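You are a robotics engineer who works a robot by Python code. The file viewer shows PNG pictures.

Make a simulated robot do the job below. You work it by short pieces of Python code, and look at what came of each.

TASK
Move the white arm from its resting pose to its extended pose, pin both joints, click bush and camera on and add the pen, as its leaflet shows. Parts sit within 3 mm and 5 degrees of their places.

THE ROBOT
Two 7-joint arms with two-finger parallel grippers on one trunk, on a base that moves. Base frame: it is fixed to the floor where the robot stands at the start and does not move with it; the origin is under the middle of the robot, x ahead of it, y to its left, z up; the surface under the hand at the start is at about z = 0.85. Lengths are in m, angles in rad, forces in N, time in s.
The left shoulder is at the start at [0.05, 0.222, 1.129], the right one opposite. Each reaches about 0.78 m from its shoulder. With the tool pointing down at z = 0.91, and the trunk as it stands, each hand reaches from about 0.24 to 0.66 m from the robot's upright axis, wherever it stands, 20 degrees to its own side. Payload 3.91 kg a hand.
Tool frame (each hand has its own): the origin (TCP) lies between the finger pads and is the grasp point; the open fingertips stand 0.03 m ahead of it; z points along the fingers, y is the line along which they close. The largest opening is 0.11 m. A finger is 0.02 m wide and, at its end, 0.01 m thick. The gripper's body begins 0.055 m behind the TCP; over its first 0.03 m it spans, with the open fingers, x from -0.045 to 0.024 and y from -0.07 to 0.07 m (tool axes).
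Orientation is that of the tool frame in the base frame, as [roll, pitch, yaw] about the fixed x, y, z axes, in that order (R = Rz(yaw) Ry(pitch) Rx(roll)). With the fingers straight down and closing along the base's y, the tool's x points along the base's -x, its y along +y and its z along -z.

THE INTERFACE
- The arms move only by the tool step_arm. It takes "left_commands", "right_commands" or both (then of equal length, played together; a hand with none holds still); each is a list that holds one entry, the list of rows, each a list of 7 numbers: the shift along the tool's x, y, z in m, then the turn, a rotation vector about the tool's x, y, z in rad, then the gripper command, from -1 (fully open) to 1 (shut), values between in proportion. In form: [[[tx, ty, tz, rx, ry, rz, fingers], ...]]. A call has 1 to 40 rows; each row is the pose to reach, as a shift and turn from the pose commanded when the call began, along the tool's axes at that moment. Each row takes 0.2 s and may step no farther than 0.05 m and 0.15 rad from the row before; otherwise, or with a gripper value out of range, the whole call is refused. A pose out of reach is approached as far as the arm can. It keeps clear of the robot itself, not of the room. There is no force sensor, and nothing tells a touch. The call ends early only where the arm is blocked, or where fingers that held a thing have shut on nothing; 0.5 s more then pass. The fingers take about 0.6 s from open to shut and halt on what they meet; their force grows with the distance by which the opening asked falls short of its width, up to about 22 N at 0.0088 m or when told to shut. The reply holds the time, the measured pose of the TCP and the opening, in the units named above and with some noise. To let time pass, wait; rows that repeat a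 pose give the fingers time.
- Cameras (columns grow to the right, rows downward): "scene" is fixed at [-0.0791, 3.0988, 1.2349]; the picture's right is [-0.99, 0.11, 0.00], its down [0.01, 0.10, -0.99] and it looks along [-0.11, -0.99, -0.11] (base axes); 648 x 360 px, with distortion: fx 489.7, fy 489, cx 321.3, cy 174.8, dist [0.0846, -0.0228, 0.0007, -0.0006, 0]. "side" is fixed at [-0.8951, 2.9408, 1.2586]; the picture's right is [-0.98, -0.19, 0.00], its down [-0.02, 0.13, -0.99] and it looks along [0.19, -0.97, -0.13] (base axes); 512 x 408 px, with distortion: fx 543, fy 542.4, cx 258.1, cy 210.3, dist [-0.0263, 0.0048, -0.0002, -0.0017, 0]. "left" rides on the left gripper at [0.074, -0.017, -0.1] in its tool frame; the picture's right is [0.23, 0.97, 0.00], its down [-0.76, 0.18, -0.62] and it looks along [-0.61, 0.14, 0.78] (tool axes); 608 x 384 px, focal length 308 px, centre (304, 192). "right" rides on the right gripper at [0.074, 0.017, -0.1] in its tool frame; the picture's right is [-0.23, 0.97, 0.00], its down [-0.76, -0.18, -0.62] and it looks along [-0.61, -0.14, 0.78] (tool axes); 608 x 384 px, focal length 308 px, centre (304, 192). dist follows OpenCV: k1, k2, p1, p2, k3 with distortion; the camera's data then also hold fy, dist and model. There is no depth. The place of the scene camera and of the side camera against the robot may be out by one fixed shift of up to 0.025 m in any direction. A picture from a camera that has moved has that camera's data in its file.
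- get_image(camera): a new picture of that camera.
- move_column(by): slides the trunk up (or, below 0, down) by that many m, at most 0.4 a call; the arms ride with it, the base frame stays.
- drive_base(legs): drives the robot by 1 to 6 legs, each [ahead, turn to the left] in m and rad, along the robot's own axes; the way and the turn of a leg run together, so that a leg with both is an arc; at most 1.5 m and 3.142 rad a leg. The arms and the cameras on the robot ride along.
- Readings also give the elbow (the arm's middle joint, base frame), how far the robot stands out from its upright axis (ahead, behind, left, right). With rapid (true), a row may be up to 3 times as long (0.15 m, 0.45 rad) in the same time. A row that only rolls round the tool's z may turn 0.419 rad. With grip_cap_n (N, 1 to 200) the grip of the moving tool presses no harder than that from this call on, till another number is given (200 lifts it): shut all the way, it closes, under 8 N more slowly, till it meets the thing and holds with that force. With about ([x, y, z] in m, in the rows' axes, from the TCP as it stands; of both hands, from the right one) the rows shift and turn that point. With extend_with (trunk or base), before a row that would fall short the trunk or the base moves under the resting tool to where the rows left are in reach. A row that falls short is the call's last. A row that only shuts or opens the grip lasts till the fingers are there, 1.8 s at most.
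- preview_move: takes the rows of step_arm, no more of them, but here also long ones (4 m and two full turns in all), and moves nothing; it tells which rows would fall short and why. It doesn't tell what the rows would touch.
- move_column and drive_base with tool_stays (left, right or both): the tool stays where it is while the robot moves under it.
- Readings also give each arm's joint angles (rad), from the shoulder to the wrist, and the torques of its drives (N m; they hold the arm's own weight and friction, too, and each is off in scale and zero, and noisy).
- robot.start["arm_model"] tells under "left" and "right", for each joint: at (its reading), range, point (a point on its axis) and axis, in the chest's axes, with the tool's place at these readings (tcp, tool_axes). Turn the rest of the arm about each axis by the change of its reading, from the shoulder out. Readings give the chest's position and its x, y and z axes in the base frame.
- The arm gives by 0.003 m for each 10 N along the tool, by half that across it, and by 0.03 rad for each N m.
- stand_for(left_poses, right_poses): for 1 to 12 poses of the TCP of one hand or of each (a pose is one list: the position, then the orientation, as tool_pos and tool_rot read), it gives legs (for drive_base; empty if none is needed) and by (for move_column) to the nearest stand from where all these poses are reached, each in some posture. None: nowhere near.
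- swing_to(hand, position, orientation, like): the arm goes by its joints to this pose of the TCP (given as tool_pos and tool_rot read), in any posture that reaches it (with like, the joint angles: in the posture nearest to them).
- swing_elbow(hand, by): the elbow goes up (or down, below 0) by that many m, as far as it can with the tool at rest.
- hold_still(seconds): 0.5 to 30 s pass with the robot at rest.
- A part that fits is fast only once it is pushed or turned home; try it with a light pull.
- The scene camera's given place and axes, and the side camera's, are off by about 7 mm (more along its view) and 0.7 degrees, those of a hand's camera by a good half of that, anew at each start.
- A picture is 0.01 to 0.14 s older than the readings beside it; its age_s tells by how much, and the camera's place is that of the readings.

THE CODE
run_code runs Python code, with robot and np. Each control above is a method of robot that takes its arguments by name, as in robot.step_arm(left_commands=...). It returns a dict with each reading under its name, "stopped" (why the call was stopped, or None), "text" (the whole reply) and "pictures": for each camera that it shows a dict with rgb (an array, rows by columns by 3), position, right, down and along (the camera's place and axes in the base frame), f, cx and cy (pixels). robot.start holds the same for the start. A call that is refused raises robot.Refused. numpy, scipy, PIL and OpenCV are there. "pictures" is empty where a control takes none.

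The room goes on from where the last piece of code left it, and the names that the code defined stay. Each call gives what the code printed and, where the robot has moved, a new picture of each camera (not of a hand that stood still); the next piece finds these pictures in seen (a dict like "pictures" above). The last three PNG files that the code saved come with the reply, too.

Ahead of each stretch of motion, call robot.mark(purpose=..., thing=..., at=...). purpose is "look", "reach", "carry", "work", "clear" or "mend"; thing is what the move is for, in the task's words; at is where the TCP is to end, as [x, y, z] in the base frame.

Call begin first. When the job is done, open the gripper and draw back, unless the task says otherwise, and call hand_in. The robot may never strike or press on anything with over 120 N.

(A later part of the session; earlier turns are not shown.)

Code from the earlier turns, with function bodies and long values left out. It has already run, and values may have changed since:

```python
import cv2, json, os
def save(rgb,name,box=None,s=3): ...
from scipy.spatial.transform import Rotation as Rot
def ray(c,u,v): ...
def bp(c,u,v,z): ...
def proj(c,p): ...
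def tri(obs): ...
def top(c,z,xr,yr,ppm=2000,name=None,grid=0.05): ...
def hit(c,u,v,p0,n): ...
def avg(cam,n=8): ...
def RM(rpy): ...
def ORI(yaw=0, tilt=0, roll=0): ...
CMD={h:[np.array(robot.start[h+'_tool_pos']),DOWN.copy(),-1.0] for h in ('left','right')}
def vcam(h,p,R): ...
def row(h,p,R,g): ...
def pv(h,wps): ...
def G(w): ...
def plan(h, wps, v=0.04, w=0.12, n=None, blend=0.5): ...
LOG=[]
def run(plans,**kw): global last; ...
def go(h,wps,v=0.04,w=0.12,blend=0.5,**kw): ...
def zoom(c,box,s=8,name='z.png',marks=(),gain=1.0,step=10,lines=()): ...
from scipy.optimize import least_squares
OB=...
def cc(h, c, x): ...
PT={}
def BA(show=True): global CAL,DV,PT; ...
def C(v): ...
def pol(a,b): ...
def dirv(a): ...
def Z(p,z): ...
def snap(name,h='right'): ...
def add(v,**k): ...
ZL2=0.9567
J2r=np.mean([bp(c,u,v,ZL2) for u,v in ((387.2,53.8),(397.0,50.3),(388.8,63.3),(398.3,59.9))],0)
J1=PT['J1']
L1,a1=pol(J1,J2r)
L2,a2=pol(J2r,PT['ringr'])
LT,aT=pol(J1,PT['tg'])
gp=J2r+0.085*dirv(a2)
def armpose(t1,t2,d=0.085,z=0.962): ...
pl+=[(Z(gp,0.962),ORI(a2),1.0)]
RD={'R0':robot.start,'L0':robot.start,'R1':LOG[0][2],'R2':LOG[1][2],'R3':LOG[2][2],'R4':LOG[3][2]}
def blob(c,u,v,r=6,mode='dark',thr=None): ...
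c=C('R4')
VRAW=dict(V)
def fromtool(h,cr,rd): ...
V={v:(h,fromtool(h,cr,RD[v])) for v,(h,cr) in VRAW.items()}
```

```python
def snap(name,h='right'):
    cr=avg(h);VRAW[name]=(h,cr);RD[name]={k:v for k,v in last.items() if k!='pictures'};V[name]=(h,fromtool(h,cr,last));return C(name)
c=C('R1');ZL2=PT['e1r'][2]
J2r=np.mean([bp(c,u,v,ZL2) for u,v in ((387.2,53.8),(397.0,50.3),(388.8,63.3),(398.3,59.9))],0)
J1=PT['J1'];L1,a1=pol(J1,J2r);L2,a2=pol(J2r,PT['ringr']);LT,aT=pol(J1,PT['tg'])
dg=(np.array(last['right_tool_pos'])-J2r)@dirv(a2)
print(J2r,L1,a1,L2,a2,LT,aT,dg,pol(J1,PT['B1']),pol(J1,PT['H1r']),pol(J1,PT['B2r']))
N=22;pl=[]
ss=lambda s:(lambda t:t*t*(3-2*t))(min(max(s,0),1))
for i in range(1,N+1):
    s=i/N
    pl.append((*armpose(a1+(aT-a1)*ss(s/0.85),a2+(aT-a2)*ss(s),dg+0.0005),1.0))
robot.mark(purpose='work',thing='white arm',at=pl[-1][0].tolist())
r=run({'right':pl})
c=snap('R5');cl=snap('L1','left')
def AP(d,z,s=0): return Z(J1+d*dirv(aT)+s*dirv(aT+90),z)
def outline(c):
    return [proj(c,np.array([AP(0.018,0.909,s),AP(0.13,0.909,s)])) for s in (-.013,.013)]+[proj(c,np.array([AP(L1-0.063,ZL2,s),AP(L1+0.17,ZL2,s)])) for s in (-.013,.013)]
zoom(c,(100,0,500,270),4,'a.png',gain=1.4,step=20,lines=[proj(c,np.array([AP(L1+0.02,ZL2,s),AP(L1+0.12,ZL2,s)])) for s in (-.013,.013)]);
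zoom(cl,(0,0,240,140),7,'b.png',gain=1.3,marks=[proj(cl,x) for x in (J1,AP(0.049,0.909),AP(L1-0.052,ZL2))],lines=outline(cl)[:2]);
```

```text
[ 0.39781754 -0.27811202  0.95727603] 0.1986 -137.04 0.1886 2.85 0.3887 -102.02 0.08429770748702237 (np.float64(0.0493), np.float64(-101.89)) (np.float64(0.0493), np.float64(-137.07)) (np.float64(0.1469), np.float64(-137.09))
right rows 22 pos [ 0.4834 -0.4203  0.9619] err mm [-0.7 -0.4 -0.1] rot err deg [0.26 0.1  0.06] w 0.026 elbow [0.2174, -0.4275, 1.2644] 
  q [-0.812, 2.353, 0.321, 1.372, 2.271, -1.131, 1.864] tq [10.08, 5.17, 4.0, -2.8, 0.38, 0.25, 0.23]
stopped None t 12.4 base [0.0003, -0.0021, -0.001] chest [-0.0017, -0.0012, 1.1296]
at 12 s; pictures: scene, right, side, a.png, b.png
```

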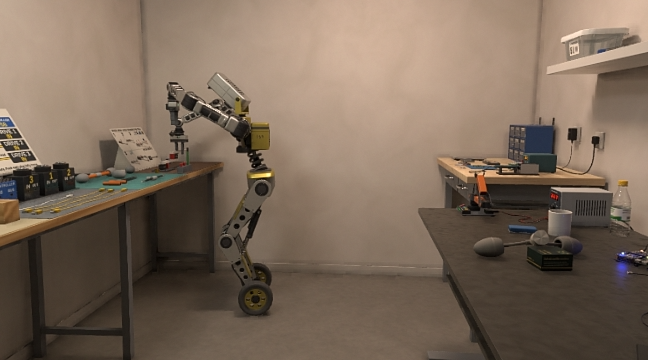

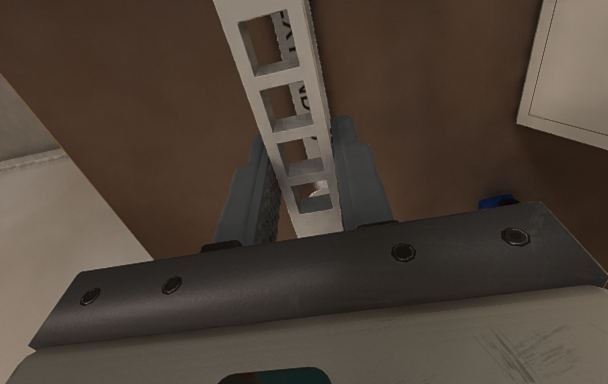

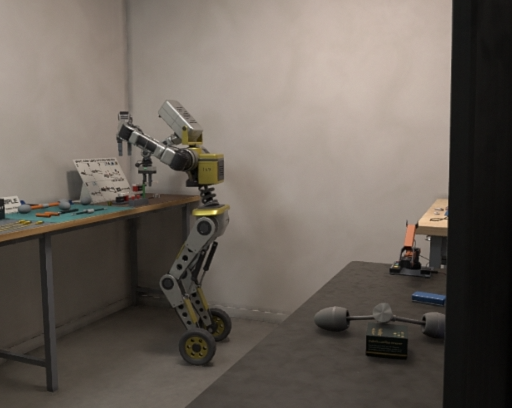

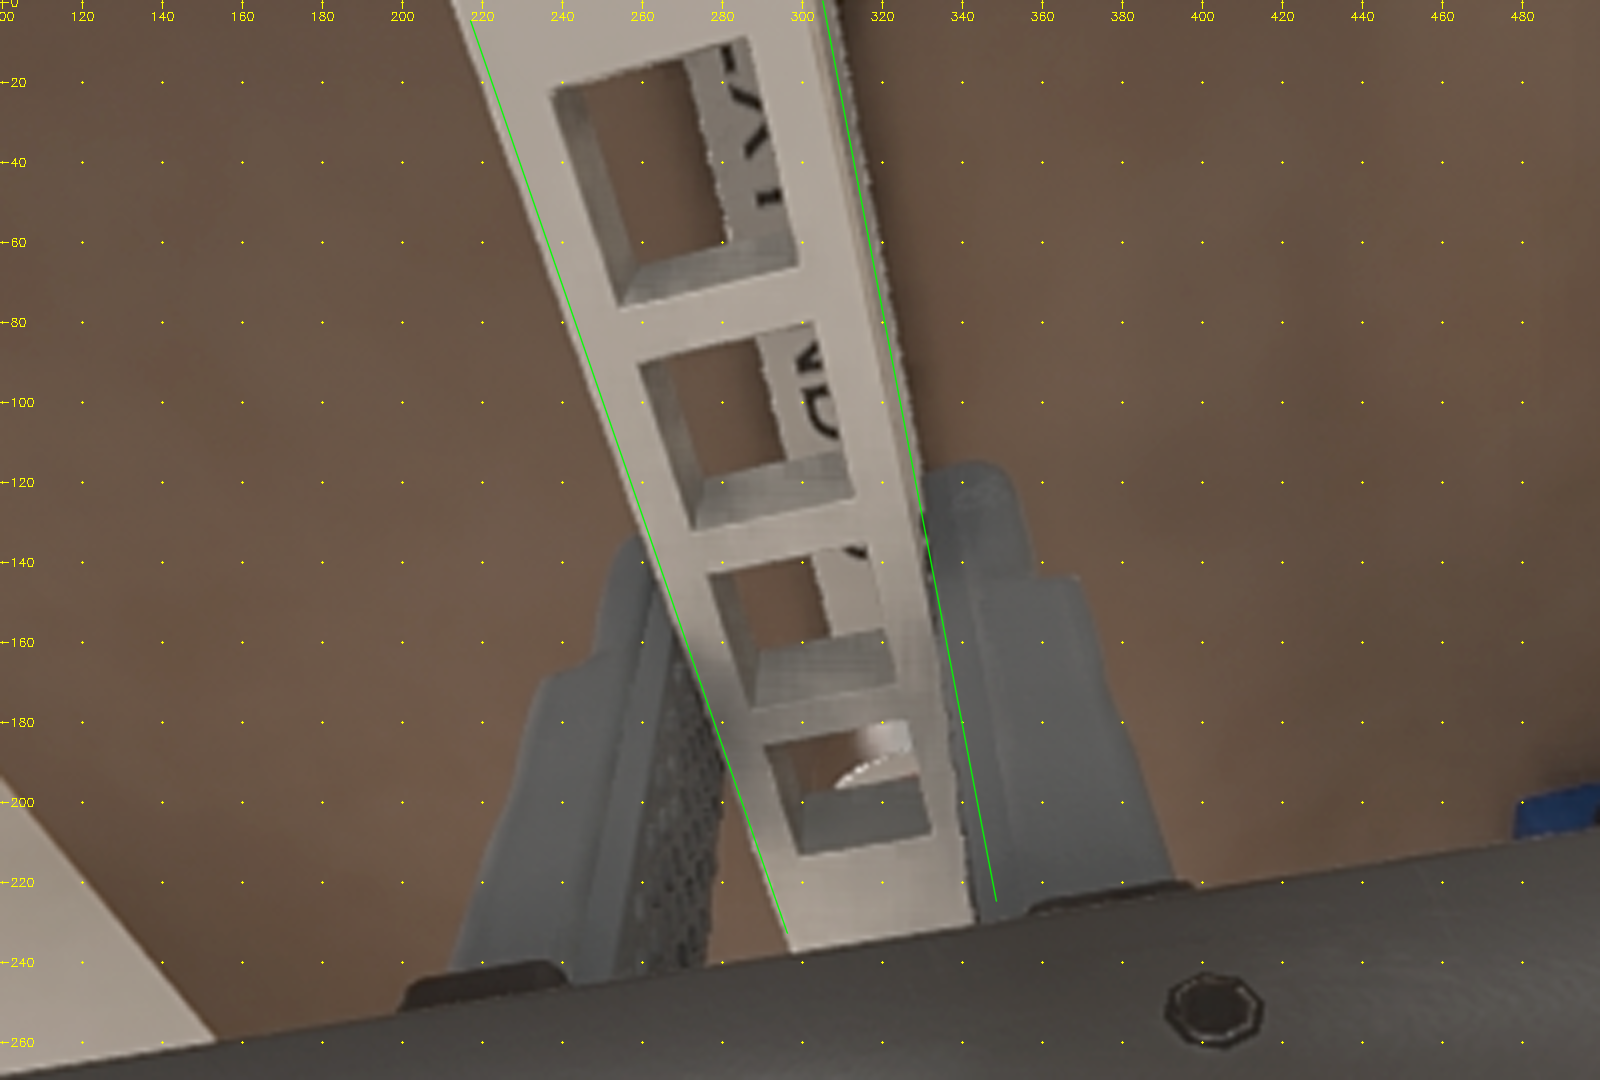

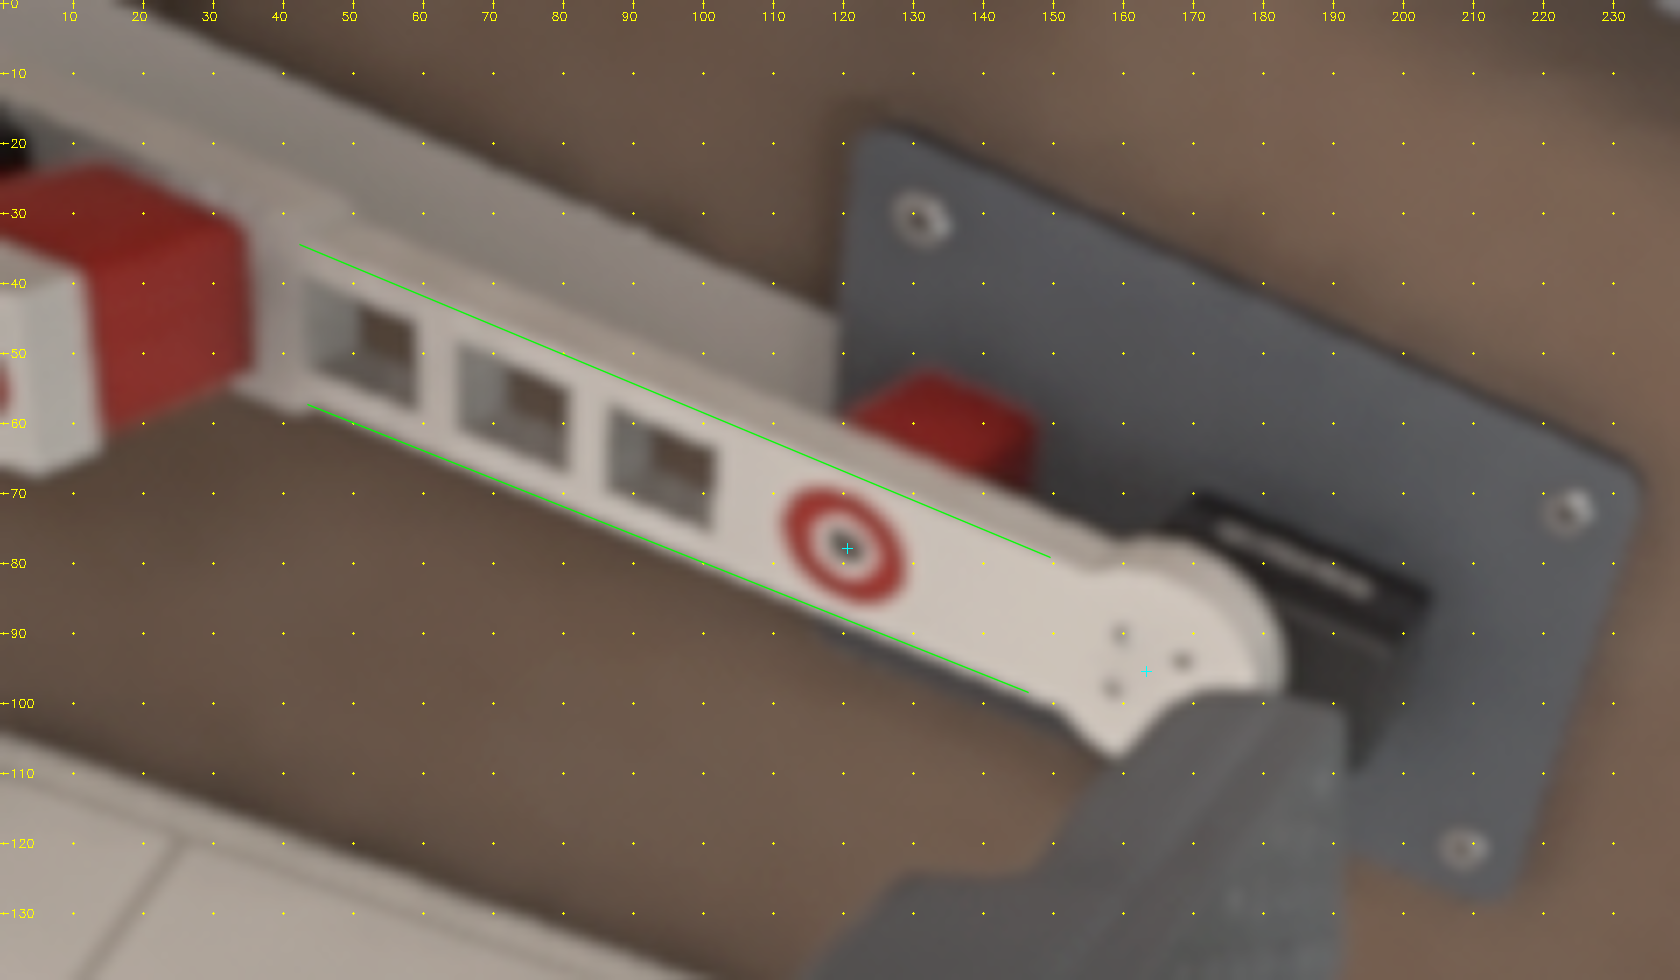

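```python
p0,Rr,_=CMD['right']
wps=[(Z(p0,1.03),Rr,G(0.05)),([0.455,-0.22,1.06],ORI(-100),G(0.05)),([0.425,-0.05,1.05],ORI(-96),G(0.05)),([0.418,-0.028,1.02],ORI(-95),G(0.05))]
pv('right',wps+[([0.416,-0.027,0.925],ORI(-95),0),([0.405,-0.078,0.925],ORI(-102),0)])
print(robot.start['left_tool_pos'])
```

```text
right hand would fall short: row 3, 4, 5, 6 (row 3: joint 1, 2 at its end (1 is at the shoulder); short by 0.072 m and 0.035 rad; another posture of the arm reaches the last pose; with extend_with the robot looks for a place from which the rows are in reach)
[0.4386, 0.0107, 1.1754]
at 12 s; pictures: scene, side
```

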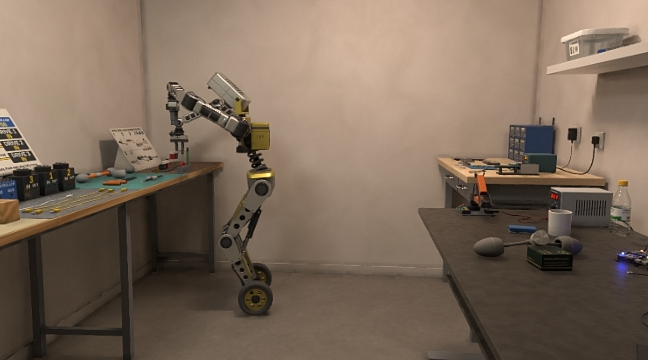

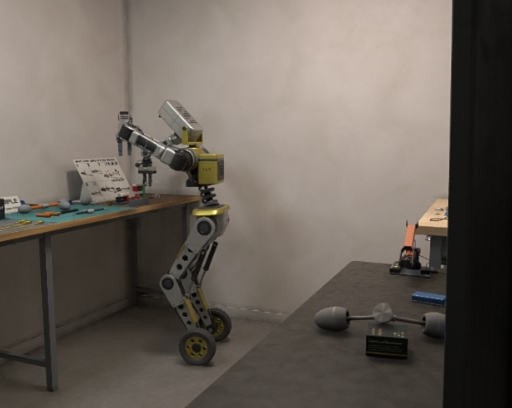

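```python
def basepose(a,t):
    t=np.radians(t);return np.array([a*np.sin(t)/t,a*(1-np.cos(t))/t,0]),Rot.from_euler('z',t).as_matrix()
def seqs(y1,yb):
    A=[([0.416,-0.027,1.06],ORI(y1)),([0.416,-0.027,0.925],ORI(y1)),([0.416,-0.027,1.0],ORI(y1)),([0.533,-0.191,1.0],ORI(y1)),([0.533,-0.191,0.94],ORI(y1)),([0.405,-0.08,1.04],ORI(-102)),([0.405,-0.08,0.925],ORI(-102)),([0.5126,-0.286,1.05],ORI(-102)),([0.5126,-0.286,0.99],ORI(-102)),
    ([0.555,-0.014,1.0],ORI(yb)),([0.555,-0.014,0.89],ORI(yb)),([0.462,-0.522,1.05],ORI(-102)),([0.462,-0.522,0.985],ORI(-102))]
    B=[([0.462,-0.522,1.05],ORI(-102)),([0.596,-0.595,1.04],ORI(-100)),([0.596,-0.595,0.89],ORI(-100)),([0.596,-0.595,0.96],ORI(-100)),([0.53,-0.53,1.04],ORI(-10)),([0.4735,-0.47,1.04],ORI(78)),([0.4735,-0.47,0.99],ORI(78)),
    ([0.388,-0.135,1.08],ORI(-12)),([0.388,-0.135,0.99],ORI(-12)),([0.388,-0.135,1.14],ORI(-12)),([0.462,-0.522,1.14],ORI(-40)),([0.462,-0.522,1.01],ORI(-40))]
    return A,B
for a,t in ((0.08,22),(0.09,25),(0.10,20),(0.07,30)):
    b,Rb=basepose(a,t);print('---',a,t,'shoulder',(b+Rb@[0.05,-0.222,0]).round(3),np.linalg.norm((b+Rb@[0.05,-0.222,0])[:2]-[0.596,-0.595]).round(3))
    for S in seqs(-90,-60):
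        pv('right',[(Z(p0,1.04),Rr,0)]+[(Rb.T@(np.array(p)-b),Rb.T@R,0) for p,R in S])
A,B=seqs(-90,-60)
ps=[[*p,*Rot.from_matrix(R).as_euler('xyz')] for p,R in (A[1],A[4],A[6],A[8],A[10],A[12],B[2],B[6],B[8],B[9],B[10])]
print(robot.stand_for(right_poses=[[float(x) for x in p] for p in ps])['text'])
```

```text
--- 0.08 22 shoulder [ 0.208 -0.172  0.   ] 0.574
right hand would fall short: row 3, 4, 8, 9 (row 3: joint 2, 7 at its end (1 is at the shoulder); short by 0.096 m and 0.0 rad; another posture of the arm reaches the last pose; with extend_with the robot looks for a place from which the rows are in reach)
right hand would fall short: row 10, 11 (row 10: joint 4 at its end (1 is at the shoulder); short by 0.068 m and 0.0 rad; another posture of the arm reaches the last pose; with extend_with the robot looks for a place from which the rows are in reach)
--- 0.09 25 shoulder [ 0.226 -0.161  0.   ] 0.57
right hand would fall short: row 3, 4, 8, 9 (row 3: joint 2, 7 at its end (1 is at the shoulder); short by 0.091 m and 0.0 rad; another posture of the arm reaches the last pose; with extend_with the robot looks for a place from which the rows are in reach)
right hand would fall short: row 9, 10, 11 (row 9: joint 4 at its end (1 is at the shoulder); short by 0.066 m and 0.279 rad; another posture of the arm reaches the last pose; with extend_with the robot looks for a place from which the rows are in reach)
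--- 0.1 20 shoulder [ 0.221 -0.174  0.   ] 0.564
right hand would fall short: row 3, 4, 8, 9 (row 3: joint 2, 7 at its end (1 is at the shoulder); short by 0.123 m and 0.0 rad; another posture of the arm reaches the last pose; with extend_with the robot looks for a place from which the rows are in reach)
right hand would fall short: row 10, 11 (row 10: joint 4 at its end (1 is at the shoulder); short by 0.088 m and 0.0 rad; another posture of the arm reaches the last pose; with extend_with the robot looks for a place from which the rows are in reach)
--- 0.07 30 shoulder [ 0.221 -0.149  0.   ] 0.582
right hand would fall short: row 3, 4, 8, 9 (row 3: joint 2, 7 at its end (1 is at the shoulder); short by 0.068 m and 0.0 rad; another posture of the arm reaches the last pose; with extend_with the robot looks for a place from which the rows are in reach)
right hand would fall short: row 3, 10, 11 (row 3: the arm is stretched; short by 0.005 m and 0.0 rad; another posture of the arm reaches the last pose; with extend_with the robot looks for a place from which the rows are in reach)
legs: [[0.0, -1.107], [0.1677, 0.0], [0.0, 1.63]]
by: 0.0
at 12 s; pictures: scene, side
```

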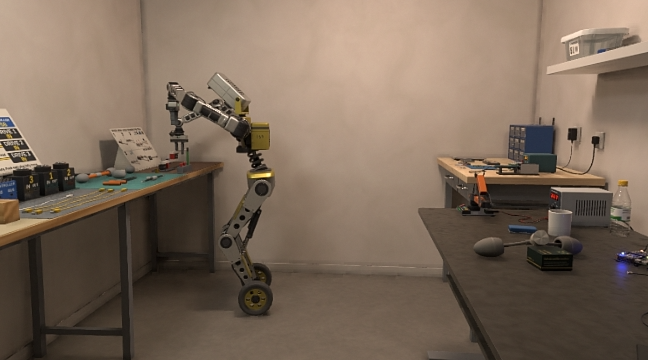

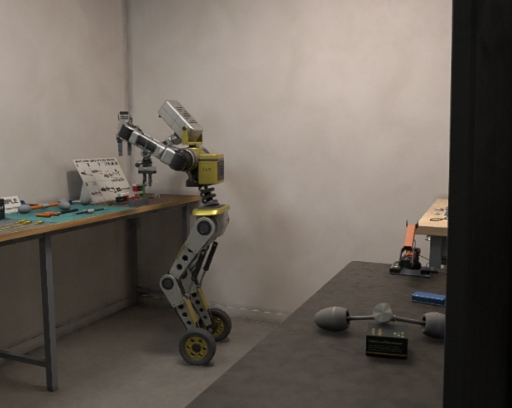

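```python
AM=robot.start['arm_model']
def FK(h,q,full=False):
    m=AM[h];R=np.eye(3);t=np.zeros(3);pts=[]
    for i in range(7):
        a=np.array(m['axis'][i]);a=a/np.linalg.norm(a);p=np.array(m['point'][i]);pts.append(R@p+t)
        Ri=cv2.Rodrigues(a*(q[i]-m['at'][i]))[0];t=t+R@(p-Ri@p);R=R@Ri
    out=(R@np.array(m['tcp'])+t,R@np.array(m['tool_axes']).T)
    return out+(pts,) if full else out
for l in LOG:
    rd=l[2];p,R=FK('right',rd['right_joint angles']);print(((p+rd['chest position']-rd['right_tool_pos'])*1e3).round(1),np.degrees(Rot.from_matrix(R@RM(rd['right_tool_rot']).T).as_rotvec()).round(2))
RG=np.array(AM['right']['range'])
def IK(h,p,R,q0,zc=1.1296):
    p=np.array(p)-[0,0,zc]
    def f(q):
        a,b=FK(h,q);mg=np.minimum(q-RG[:,0],RG[:,1]-q)
        return np.r_[(a-p)*100,cv2.Rodrigues(b@R.T)[0].ravel()*30,0.05*np.exp(-mg*6),0.002*(q-q0)]
    s=least_squares(f,np.clip(q0,RG[:,0]+1e-3,RG[:,1]-1e-3),bounds=(RG[:,0],RG[:,1]),max_nfev=150);q=s.x
    mg=np.minimum(q-RG[:,0],RG[:,1]-q)
    return q,np.linalg.norm(s.fun[:6])/100,mg
qn=np.array(last['right_joint angles'])
T={'pin1':([0.416,-0.027,0.925],-40),'pin2':([0.405,-0.08,0.925],-102),'pin2b':([0.405,-0.08,0.925],78),'H1':([0.533,-0.191,0.94],-40),'H2':([0.5126,-0.286,0.99],-60),'bush':([0.555,-0.014,0.89],-20),'ring':([0.462,-0.522,0.985],-102),'cam':([0.596,-0.595,0.89],-100),'stud':([0.4735,-0.47,0.99],78),'pen':([0.388,-0.135,0.99],-12),'penup':([0.388,-0.135,1.10],-12),'penin':([0.462,-0.522,1.12],-50)}
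for a,t in ((0.0,20),(0.0,30),(0.0,40),(0.04,40),(0.06,35)):
    b,Rb=basepose(a,t);print('---',a,t,'shoulder',(b+Rb@[0.05,-0.222,0]).round(3))
    for k,(p,y) in T.items():
        q,e,mg=IK('right',Rb.T@(np.array(p)-b),Rb.T@ORI(y),qn);print('  ',k,'err',round(e,3),'margin',mg.min().round(2),'j',mg.argmin()+1,q.round(2))
```

```text
[ 0.8 -0.3  1.6] [-0.05  0.03  0.02]
[ 0.4 -0.1  1.8] [ 0.    0.02 -0.03]
[-0.1 -1.1  0. ] [-0.02  0.02 -0.04]
[-1.3 -0.9 -1.1] [-0.08  0.09  0.06]
[-1.  -1.9 -0.4] [-0.17  0.07  0.06]
--- 0.0 20 shoulder [ 0.123 -0.192  0.   ]
   pin1 err 0.0 margin 0.08 j 2 [-1.    2.48  0.83  2.06  1.83 -1.06  2.21]
   pin2 err 0.013 margin 0.0 j 2 [-0.66  2.57  0.36  2.17  2.08 -0.76  3.  ]
   pin2b err 0.0 margin 0.25 j 2 [-0.88  2.32  0.7   2.19  1.78 -1.06  0.1 ]
   H1 err 0.0 margin 0.37 j 1 [-0.78  2.19  0.47  1.73  1.97 -1.13  1.49]
   H2 err 0.0 margin 0.37 j 2 [-0.28  2.2  -0.05  1.76  2.14 -1.14  1.53]
   bush err 0.024 margin 0.0 j 1 [-1.15  2.57  0.78  1.54  1.99 -1.03  1.41]
   ring err 0.0 margin 0.6 j 2 [ 0.51  1.97 -0.83  1.39  1.97 -1.37  1.65]
   cam err 0.042 margin 0.0 j 1 [-1.15  2.02  0.    0.54  2.74 -1.17  1.14]
   stud err 0.0 margin 0.15 j 6 [-0.97  1.37  1.27  1.53  1.44 -1.85 -1.26]
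   pen err 0.0 margin 0.21 j 4 [-0.43  2.18  0.45  2.3   1.97 -1.17  1.47]
   penup err 0.0 margin 0.37 j 4 [-0.24  2.19  0.62  2.15  2.24 -1.48  1.37]
   penin err 0.0 margin 0.17 j 6 [ 0.47  1.94 -0.33  1.2   1.83 -1.84  0.73]
--- 0.0 30 shoulder [ 0.154 -0.167  0.   ]
   pin1 err 0.0 margin 0.22 j 2 [-0.75  2.35  0.52  2.22  1.83 -0.96  2.26]
   pin2 err 0.009 margin 0.0 j 2 [-0.44  2.57  0.03  2.32  2.11 -0.61  3.  ]
   pin2b err 0.0 margin 0.17 j 4 [-0.86  1.93  0.72  2.34  1.62 -1.29  0.18]
   H1 err 0.0 margin 0.48 j 2 [-0.32  2.08 -0.06  1.87  1.97 -1.07  1.49]
   H2 err 0.0 margin 0.56 j 6 [ 0.6   1.91 -0.67  1.87  1.82 -1.45  1.65]
   bush err 0.0 margin 0.12 j 2 [-1.03  2.45  0.56  1.62  2.04 -0.96  1.44]
   ring err 0.0 margin 0.45 j 2 [ 1.09  2.12 -1.3   1.41  1.84 -1.47  1.62]
   cam err 0.029 margin 0.0 j 1 [-1.15  1.79  0.    0.37  2.72 -1.27  1.05]
   stud err 0.0 margin 0.01 j 6 [-0.99  1.11  1.48  1.57  1.3  -2.   -1.35]
   pen err 0.0 margin 0.08 j 4 [ 0.11  1.94 -0.03  2.43  1.88 -1.34  1.53]
   penup err 0.0 margin 0.25 j 4 [ 0.23  2.09  0.19  2.26  2.23 -1.56  1.41]
   penin err 0.0 margin 0.08 j 6 [ 1.04  2.05 -0.78  1.22  1.7  -1.93  0.68]
--- 0.0 40 shoulder [ 0.181 -0.138  0.   ]
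   pin1 err 0.0 margin 0.15 j 4 [-0.41  2.29  0.1   2.36  1.82 -0.85  2.28]
   pin2 err 0.006 margin 0.0 j 2 [-0.24  2.57 -0.32  2.45  2.07 -0.5   3.  ]
   pin2b err 0.0 margin 0.05 j 4 [-0.73  1.46  0.69  2.47  1.49 -1.61  0.16]
   H1 err 0.0 margin 0.54 j 4 [ 0.68  1.91 -0.9   1.98  1.74 -1.3   1.54]
   H2 err 0.0 margin 0.46 j 2 [ 1.17  2.11 -1.2   1.93  1.77 -1.52  1.6 ]
   bush err 0.0 margin 0.31 j 1 [-0.84  2.16  0.39  1.79  1.89 -1.    1.53]
   ring err 0.0 margin 0.21 j 2 [ 1.02  2.35 -1.5   1.38  2.02 -1.34  1.46]
   cam err 0.027 margin 0.1 j 4 [ 0.54  1.55 -1.69  0.14  2.72 -1.38  0.94]
   stud err 0.0 margin 0.24 j 2 [ 1.36  2.33 -1.4   1.56  1.71 -1.59 -1.42]
   pen err 0.005 margin 0.0 j 4 [ 1.82  1.88 -1.53  2.51  1.77 -1.8   1.57]
   penup err 0.0 margin 0.16 j 4 [ 0.69  2.34 -0.32  2.35  2.32 -1.5   1.27]
   penin err 0.0 margin 0.04 j 6 [ 1.24  2.25 -0.96  1.18  1.64 -1.97  0.58]
--- 0.04 40 shoulder [ 0.218 -0.125  0.   ]
   pin1 err 0.0 margin 0.01 j 4 [-0.34  2.27  0.05  2.51  1.73 -0.85  2.42]
   pin2 err 0.023 margin 0.0 j 2 [-0.2   2.57 -0.36  2.51  2.06 -0.5   3.  ]
   pin2b err 0.022 margin 0.0 j 4 [-0.24  1.15  0.34  2.51  1.42 -1.95  0.14]
   H1 err 0.0 margin 0.4 j 4 [ 0.85  2.01 -1.08  2.12  1.73 -1.28  1.55]
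   H2 err 0.0 margin 0.34 j 2 [ 1.29  2.23 -1.28  2.04  1.75 -1.55  1.58]
   bush err 0.0 margin 0.35 j 1 [-0.8   2.01  0.45  1.97  1.71 -1.1   1.67]
   ring err 0.0 margin 0.14 j 2 [ 0.48  2.42 -1.7   1.43  2.67 -1.    1.07]
   cam err 0.016 margin 0.1 j 4 [ 2.3   1.69 -2.36  0.14  1.62 -1.46  0.92]
   stud err 0.0 margin 0.15 j 2 [ 1.58  2.42 -1.41  1.62  1.57 -1.74 -1.46]
   pen err 0.036 margin 0.0 j 4 [ 1.94  1.94 -1.58  2.51  1.84 -1.89  1.53]
   penup err 0.0 margin 0.05 j 4 [ 0.89  2.35 -0.37  2.46  2.37 -1.58  1.31]
   penin err 0.0 margin 0.01 j 6 [ 1.32  2.34 -0.99  1.24  1.62 -2.    0.54]
--- 0.06 35 shoulder [ 0.225 -0.135  0.   ]
   pin1 err 0.0 margin 0.0 j 4 [-0.52  2.26  0.3   2.51  1.7  -0.92  2.49]
   pin2 err 0.029 margin 0.0 j 2 [-0.25  2.57 -0.22  2.51  2.09 -0.53  3.  ]
   pin2b err 0.025 margin 0.0 j 4 [-0.29  2.45 -0.12  2.51  1.89 -0.65  0.09]
   H1 err 0.0 margin 0.07 j 6 [-0.55  1.15  0.81  2.15  1.38 -1.93  1.59]
   H2 err 0.0 margin 0.4 j 2 [ 1.18  2.16 -1.19  2.09  1.78 -1.51  1.62]
   bush err 0.0 margin 0.25 j 2 [-0.77  2.31  0.3   1.98  1.9  -0.86  1.64]
   ring err 0.0 margin 0.17 j 2 [ 1.24  2.39 -1.46  1.5   1.82 -1.47  1.5 ]
   cam err 0.005 margin 0.1 j 4 [ 0.62  1.53 -1.46  0.14  2.41 -1.43  0.9 ]
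   stud err 0.0 margin 0.19 j 2 [ 1.46  2.37 -1.4   1.68  1.66 -1.65 -1.43]
   pen err 0.041 margin 0.0 j 4 [ 0.26  2.56 -0.47  2.51  2.31 -0.9   1.07]
   penup err 0.0 margin 0.04 j 4 [ 0.78  2.29 -0.22  2.48  2.4  -1.55  1.35]
   penin err 0.0 margin 0.02 j 6 [ 1.28  2.3  -0.97  1.31  1.67 -1.98  0.58]
at 12 s; pictures: none, as the robot has not moved
```

```python
b,Rb=basepose(0,31)
for k,(p,R) in {'cam':([0.598,-0.585,0.888],ORI(-100,30)),'cam2':([0.598,-0.585,0.95],ORI(-100,30)),'stud':([0.4715,-0.48,0.995],ORI(78,30)),'stud2':([0.4715,-0.48,1.03],ORI(78,30)),'pin2':([0.405,-0.08,0.925],ORI(-80)),'pin2b':([0.405,-0.08,0.925],ORI(-90,15))}.items():
    q,e,mg=IK('right',Rb.T@(np.array(p)-b),Rb.T@R,qn);print('  ',k,'err',round(e,3),'margin',mg.min().round(2),'j',mg.argmin()+1,q.round(2))
hov=Rb.T@np.array([0.39,-0.04,1.065])
wps=[(Z(p0,1.03),Rr,G(0.046)),(hov,ORI(-40-31),G(0.046))]
r=pv('right',wps)
assert 'every row' in r['text']
robot.mark(purpose='clear',thing='white arm',at=hov.tolist())
CMD['right'][2]=G(0.046)
r=run({'right':[(p0,Rr,G(0.046))]+plan('right',wps)})
cl=snap('L2','left')
print(blob(C('L1'),120.4,77.4,7,'notred'),blob(cl,120.4,77.4,7,'notred'),cv2.phaseCorrelate(C('L1')['rgb'][15:75,0:60,1].astype(float),cl['rgb'][15:75,0:60,1].astype(float),cv2.createHanningWindow((60,60),cv2.CV_64F)))
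```

```text
cam err 0.0 margin 0.11 j 1 [-1.04  1.86  0.    0.66  1.99 -1.07  1.57]
   cam2 err 0.0 margin 0.57 j 1 [-0.59  1.81 -0.06  0.72  1.67 -1.27  1.57]
   stud err 0.0 margin 0.26 j 5 [ 0.85  2.13 -1.39  1.21  2.6  -1.44 -1.88]
   stud2 err 0.0 margin 0.36 j 6 [ 1.17  2.11 -1.29  1.19  2.3  -1.65 -1.69]
   pin2 err 0.0 margin 0.16 j 4 [-0.45  2.4   0.11  2.35  1.89 -0.76  2.82]
   pin2b err 0.011 margin 0.0 j 2 [-0.58  2.57  0.23  2.25  2.01 -0.94  3.  ]
every row is in reach
right rows 11 pos [ 0.3129 -0.2344  1.0634] err mm [-0.8  0.8 -1.6] rot err deg [-0.08 -0.12  0.03] w 0.0457 elbow [0.1158, -0.4306, 1.3318] 
  q [-0.225, 2.339, 0.487, 2.243, 2.269, -1.248, 2.075] tq [5.0, 4.48, 3.7, -3.63, -0.02, 0.05, 0.1]
stopped None t 15.3 base [0.0003, -0.0021, -0.001] chest [-0.0013, -0.0012, 1.1294]
(np.float64(120.17), np.float64(77.66)) (np.float64(120.13), np.float64(77.56)) ((-0.15767167557865847, -0.2793897273254302), 0.8757371857423735)
at 15 s; pictures: scene, right, side
```

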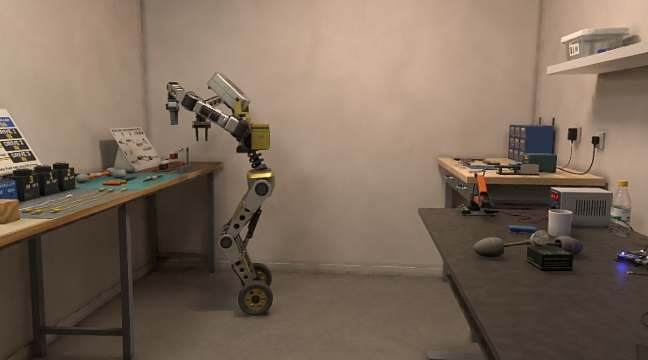

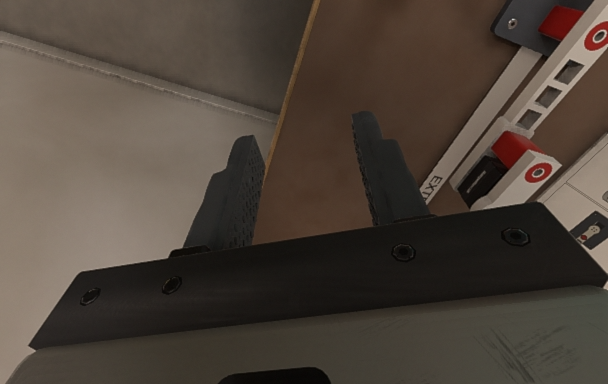

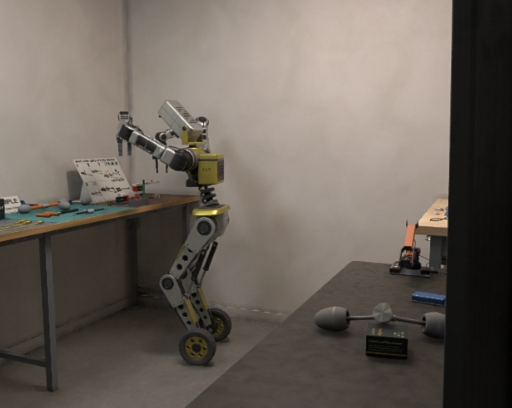

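```python
c6=snap('R6')
zoom(c6,(420,0,608,210),6,'b.png',gain=1.4,marks=[proj(c6,x) for x in (PT['sc2'],PT['tX'],AP(0.0493,0.909),AP(L1-0.052,ZL2))])
robot.mark(purpose='reach',thing='pin',at=[0.39,-0.04,1.065])
before=last
r=robot.drive_base(legs=[[0.0,float(np.radians(31))]]);last=r;print(r['text'])
def carry(before,after):
    A0=np.array(before['chest axes']).T;A1=np.array(after['chest axes']).T
    t=np.arctan2(A1[1,0],A1[0,0])-np.arctan2(A0[1,0],A0[0,0]);Rb=Rot.from_euler('z',t).as_matrix()
    for h in CMD:
        CMD[h][0]=Z(after['chest position'],0)+Rb@(CMD[h][0]-Z(before['chest position'],0));CMD[h][1]=Rb@CMD[h][1]
        print(h,np.degrees(t),((after[h+'_tool_pos']-CMD[h][0])*1e3).round(1),np.degrees(Rot.from_matrix(RM(after[h+'_tool_rot'])@CMD[h][1].T).as_rotvec()).round(2))
carry(before,r)
c=snap('R7')
zoom(c,(0,0,608,270),3,'a.png',gain=1.4,step=20,marks=[proj(c,PT[x]) for x in ('J1','sc1','sc2','bush')]);
```

```text
clock: 17.5
left_tool_pos: [0.3697, 0.2381, 1.175]
left_tool_rot: [3.141, 0.001, -2.593]
left_width: 0.1103
left_joint angles: [2.072, 0.168, -1.501, 1.23, -1.141, 1.866, -1.997]
left_joint torques: [11.9, 0.67, 4.52, -2.44, -0.19, 0.11, -0.29]
left_elbow: [0.133, 0.3784, 1.269]
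right_tool_pos: [0.3904, -0.0393, 1.064]
right_tool_rot: [-3.141, 0.004, 2.45]
right_width: 0.0457
right_joint angles: [-0.223, 2.335, 0.483, 2.243, 2.269, -1.25, 2.072]
right_joint torques: [5.24, 5.06, 3.8, -3.47, -0.04, 0.05, 0.1]
right_elbow: [0.3243, -0.3112, 1.3337]
trunk travel left (down, up): [-0.372, 0.111]
robot x, y, heading: [-0.0003, 0.0001, 0.547]
stands out: [0.484, 0.293, 0.315, 0.503]
chest position: [-0.0014, -0.0011, 1.1294]
chest axes: [[0.8535, 0.5211, 0.0], [-0.5211, 0.8535, 0.0001], [0.0, -0.0001, 1.0]]
left 31.405935802536025 [ 1.8 -0.2 -0.4] [ 0.06 -0.03  0.03]
right 31.405935802536025 [ 1.  -2.7 -1. ] [-0.17 -0.15 -0.03]
at 18 s; pictures: scene, right, left, side, b.png, a.png
```

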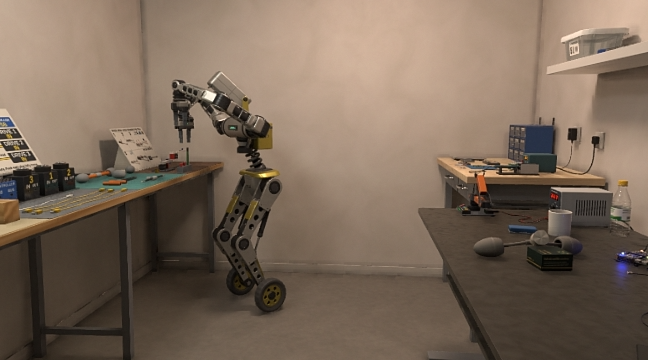

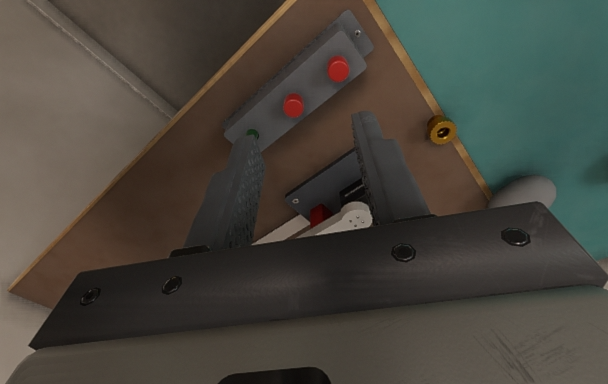

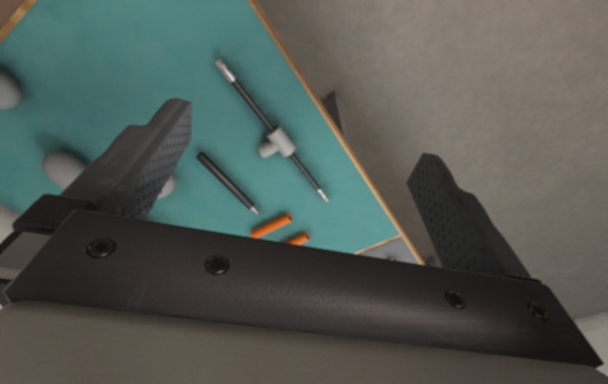

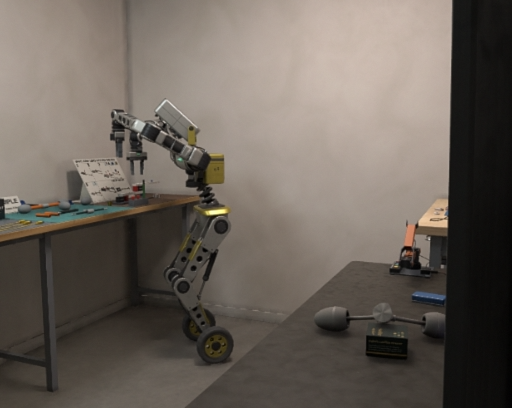

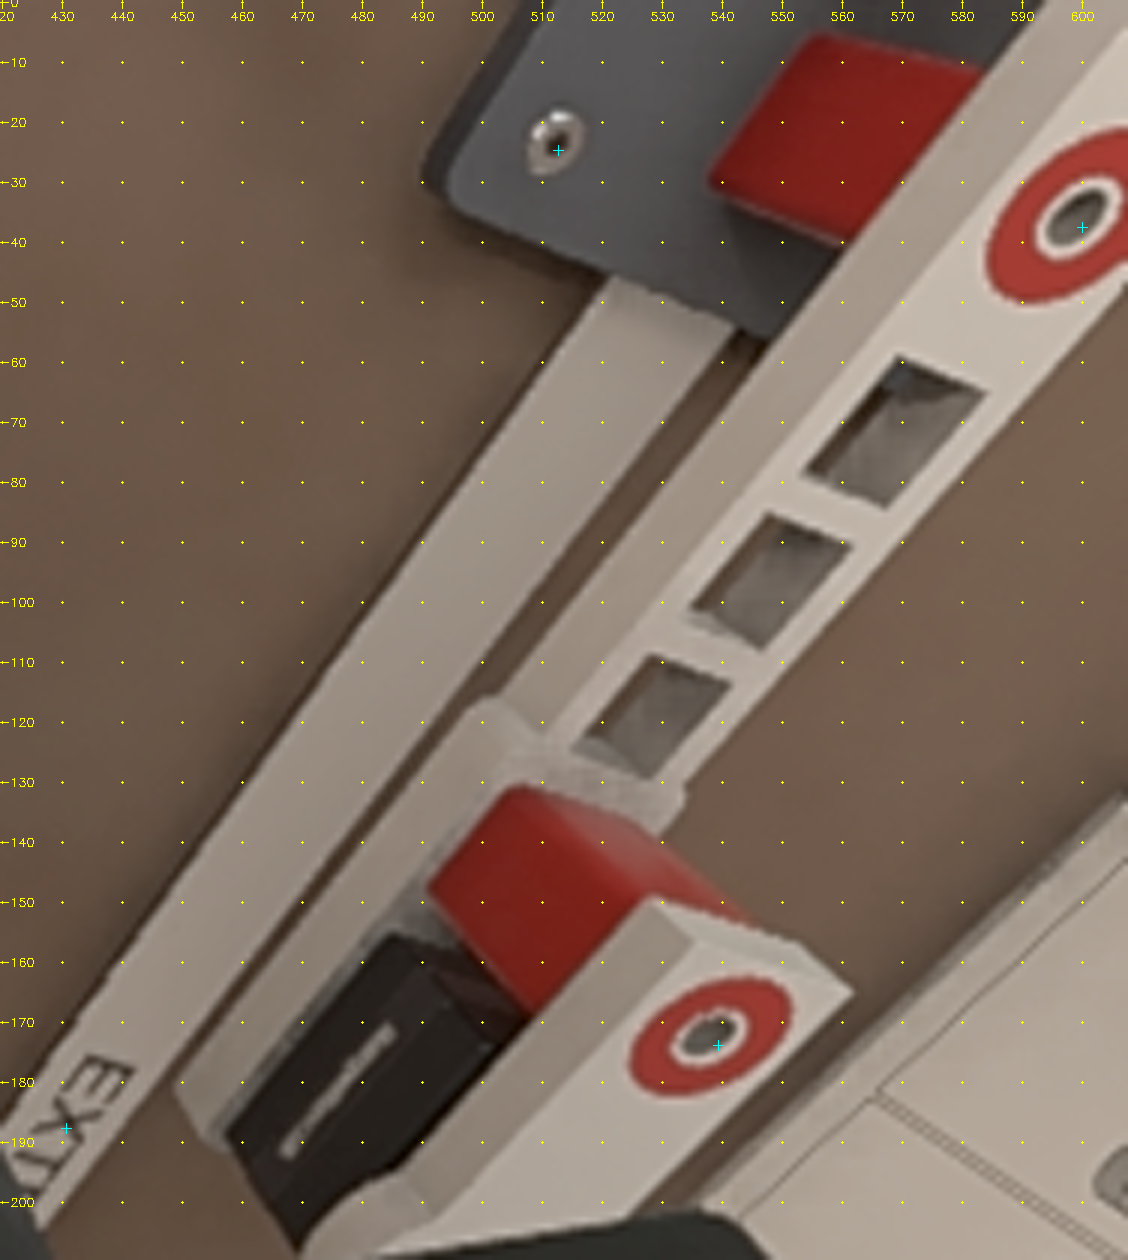

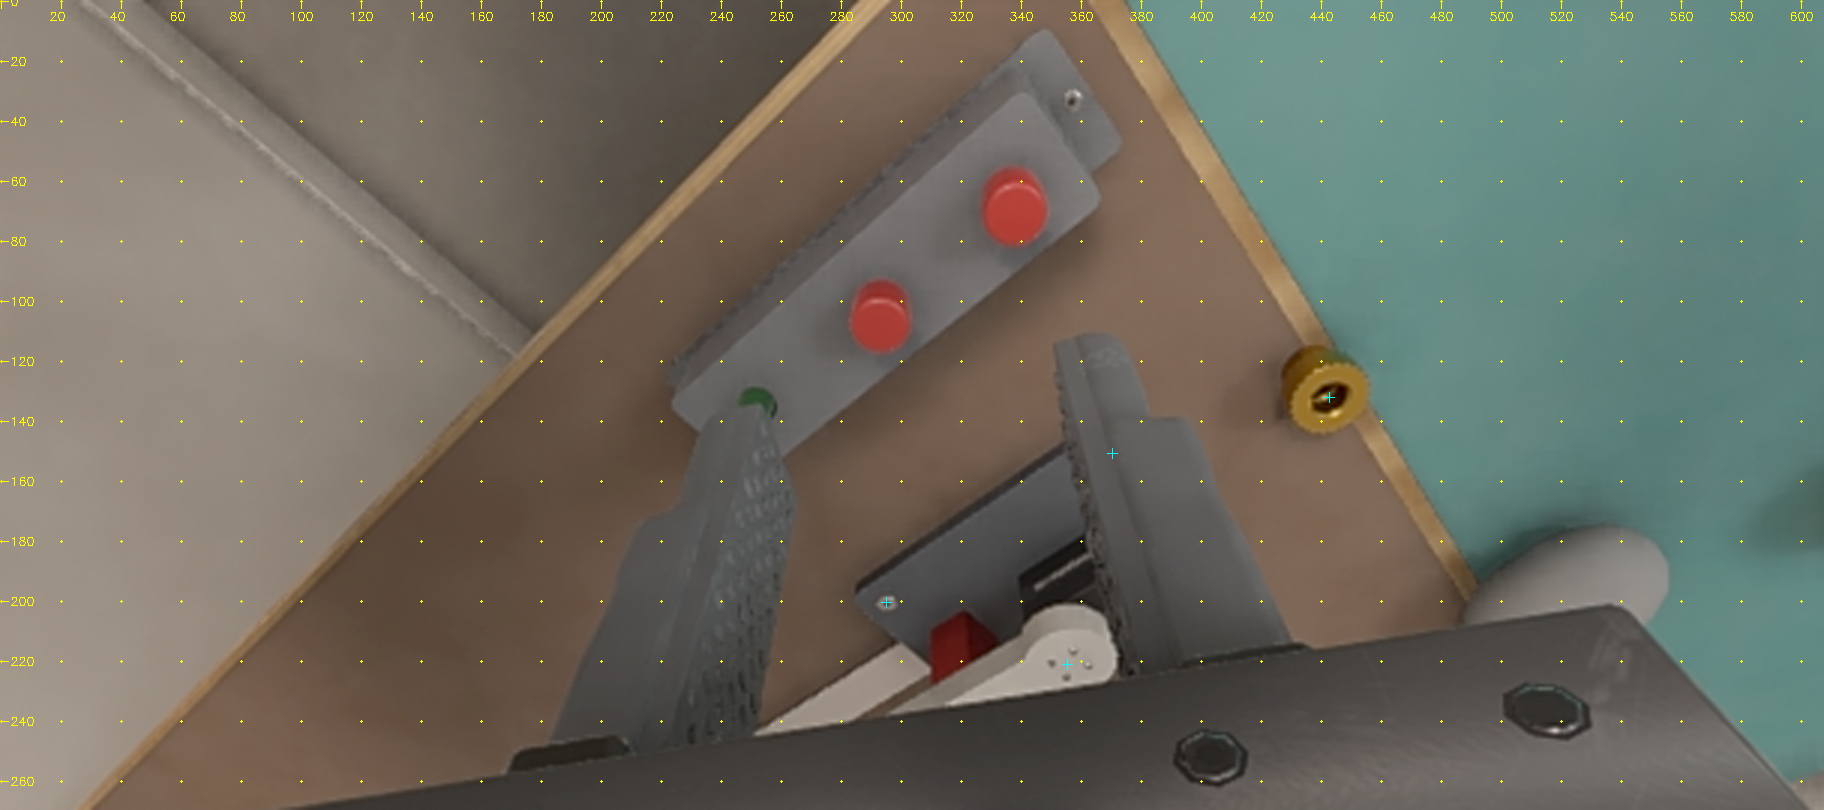

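```python
zoom(c,(215,0,465,150),7,'a.png',gain=1.3)
zoom(C('L0'),(230,0,320,40),14,'b.png',gain=1.3)
zoom(c,(275,185,385,240),12,'c.png',gain=1.3);
```

```text
at 18 s; pictures: a.png, b.png, c.png
```

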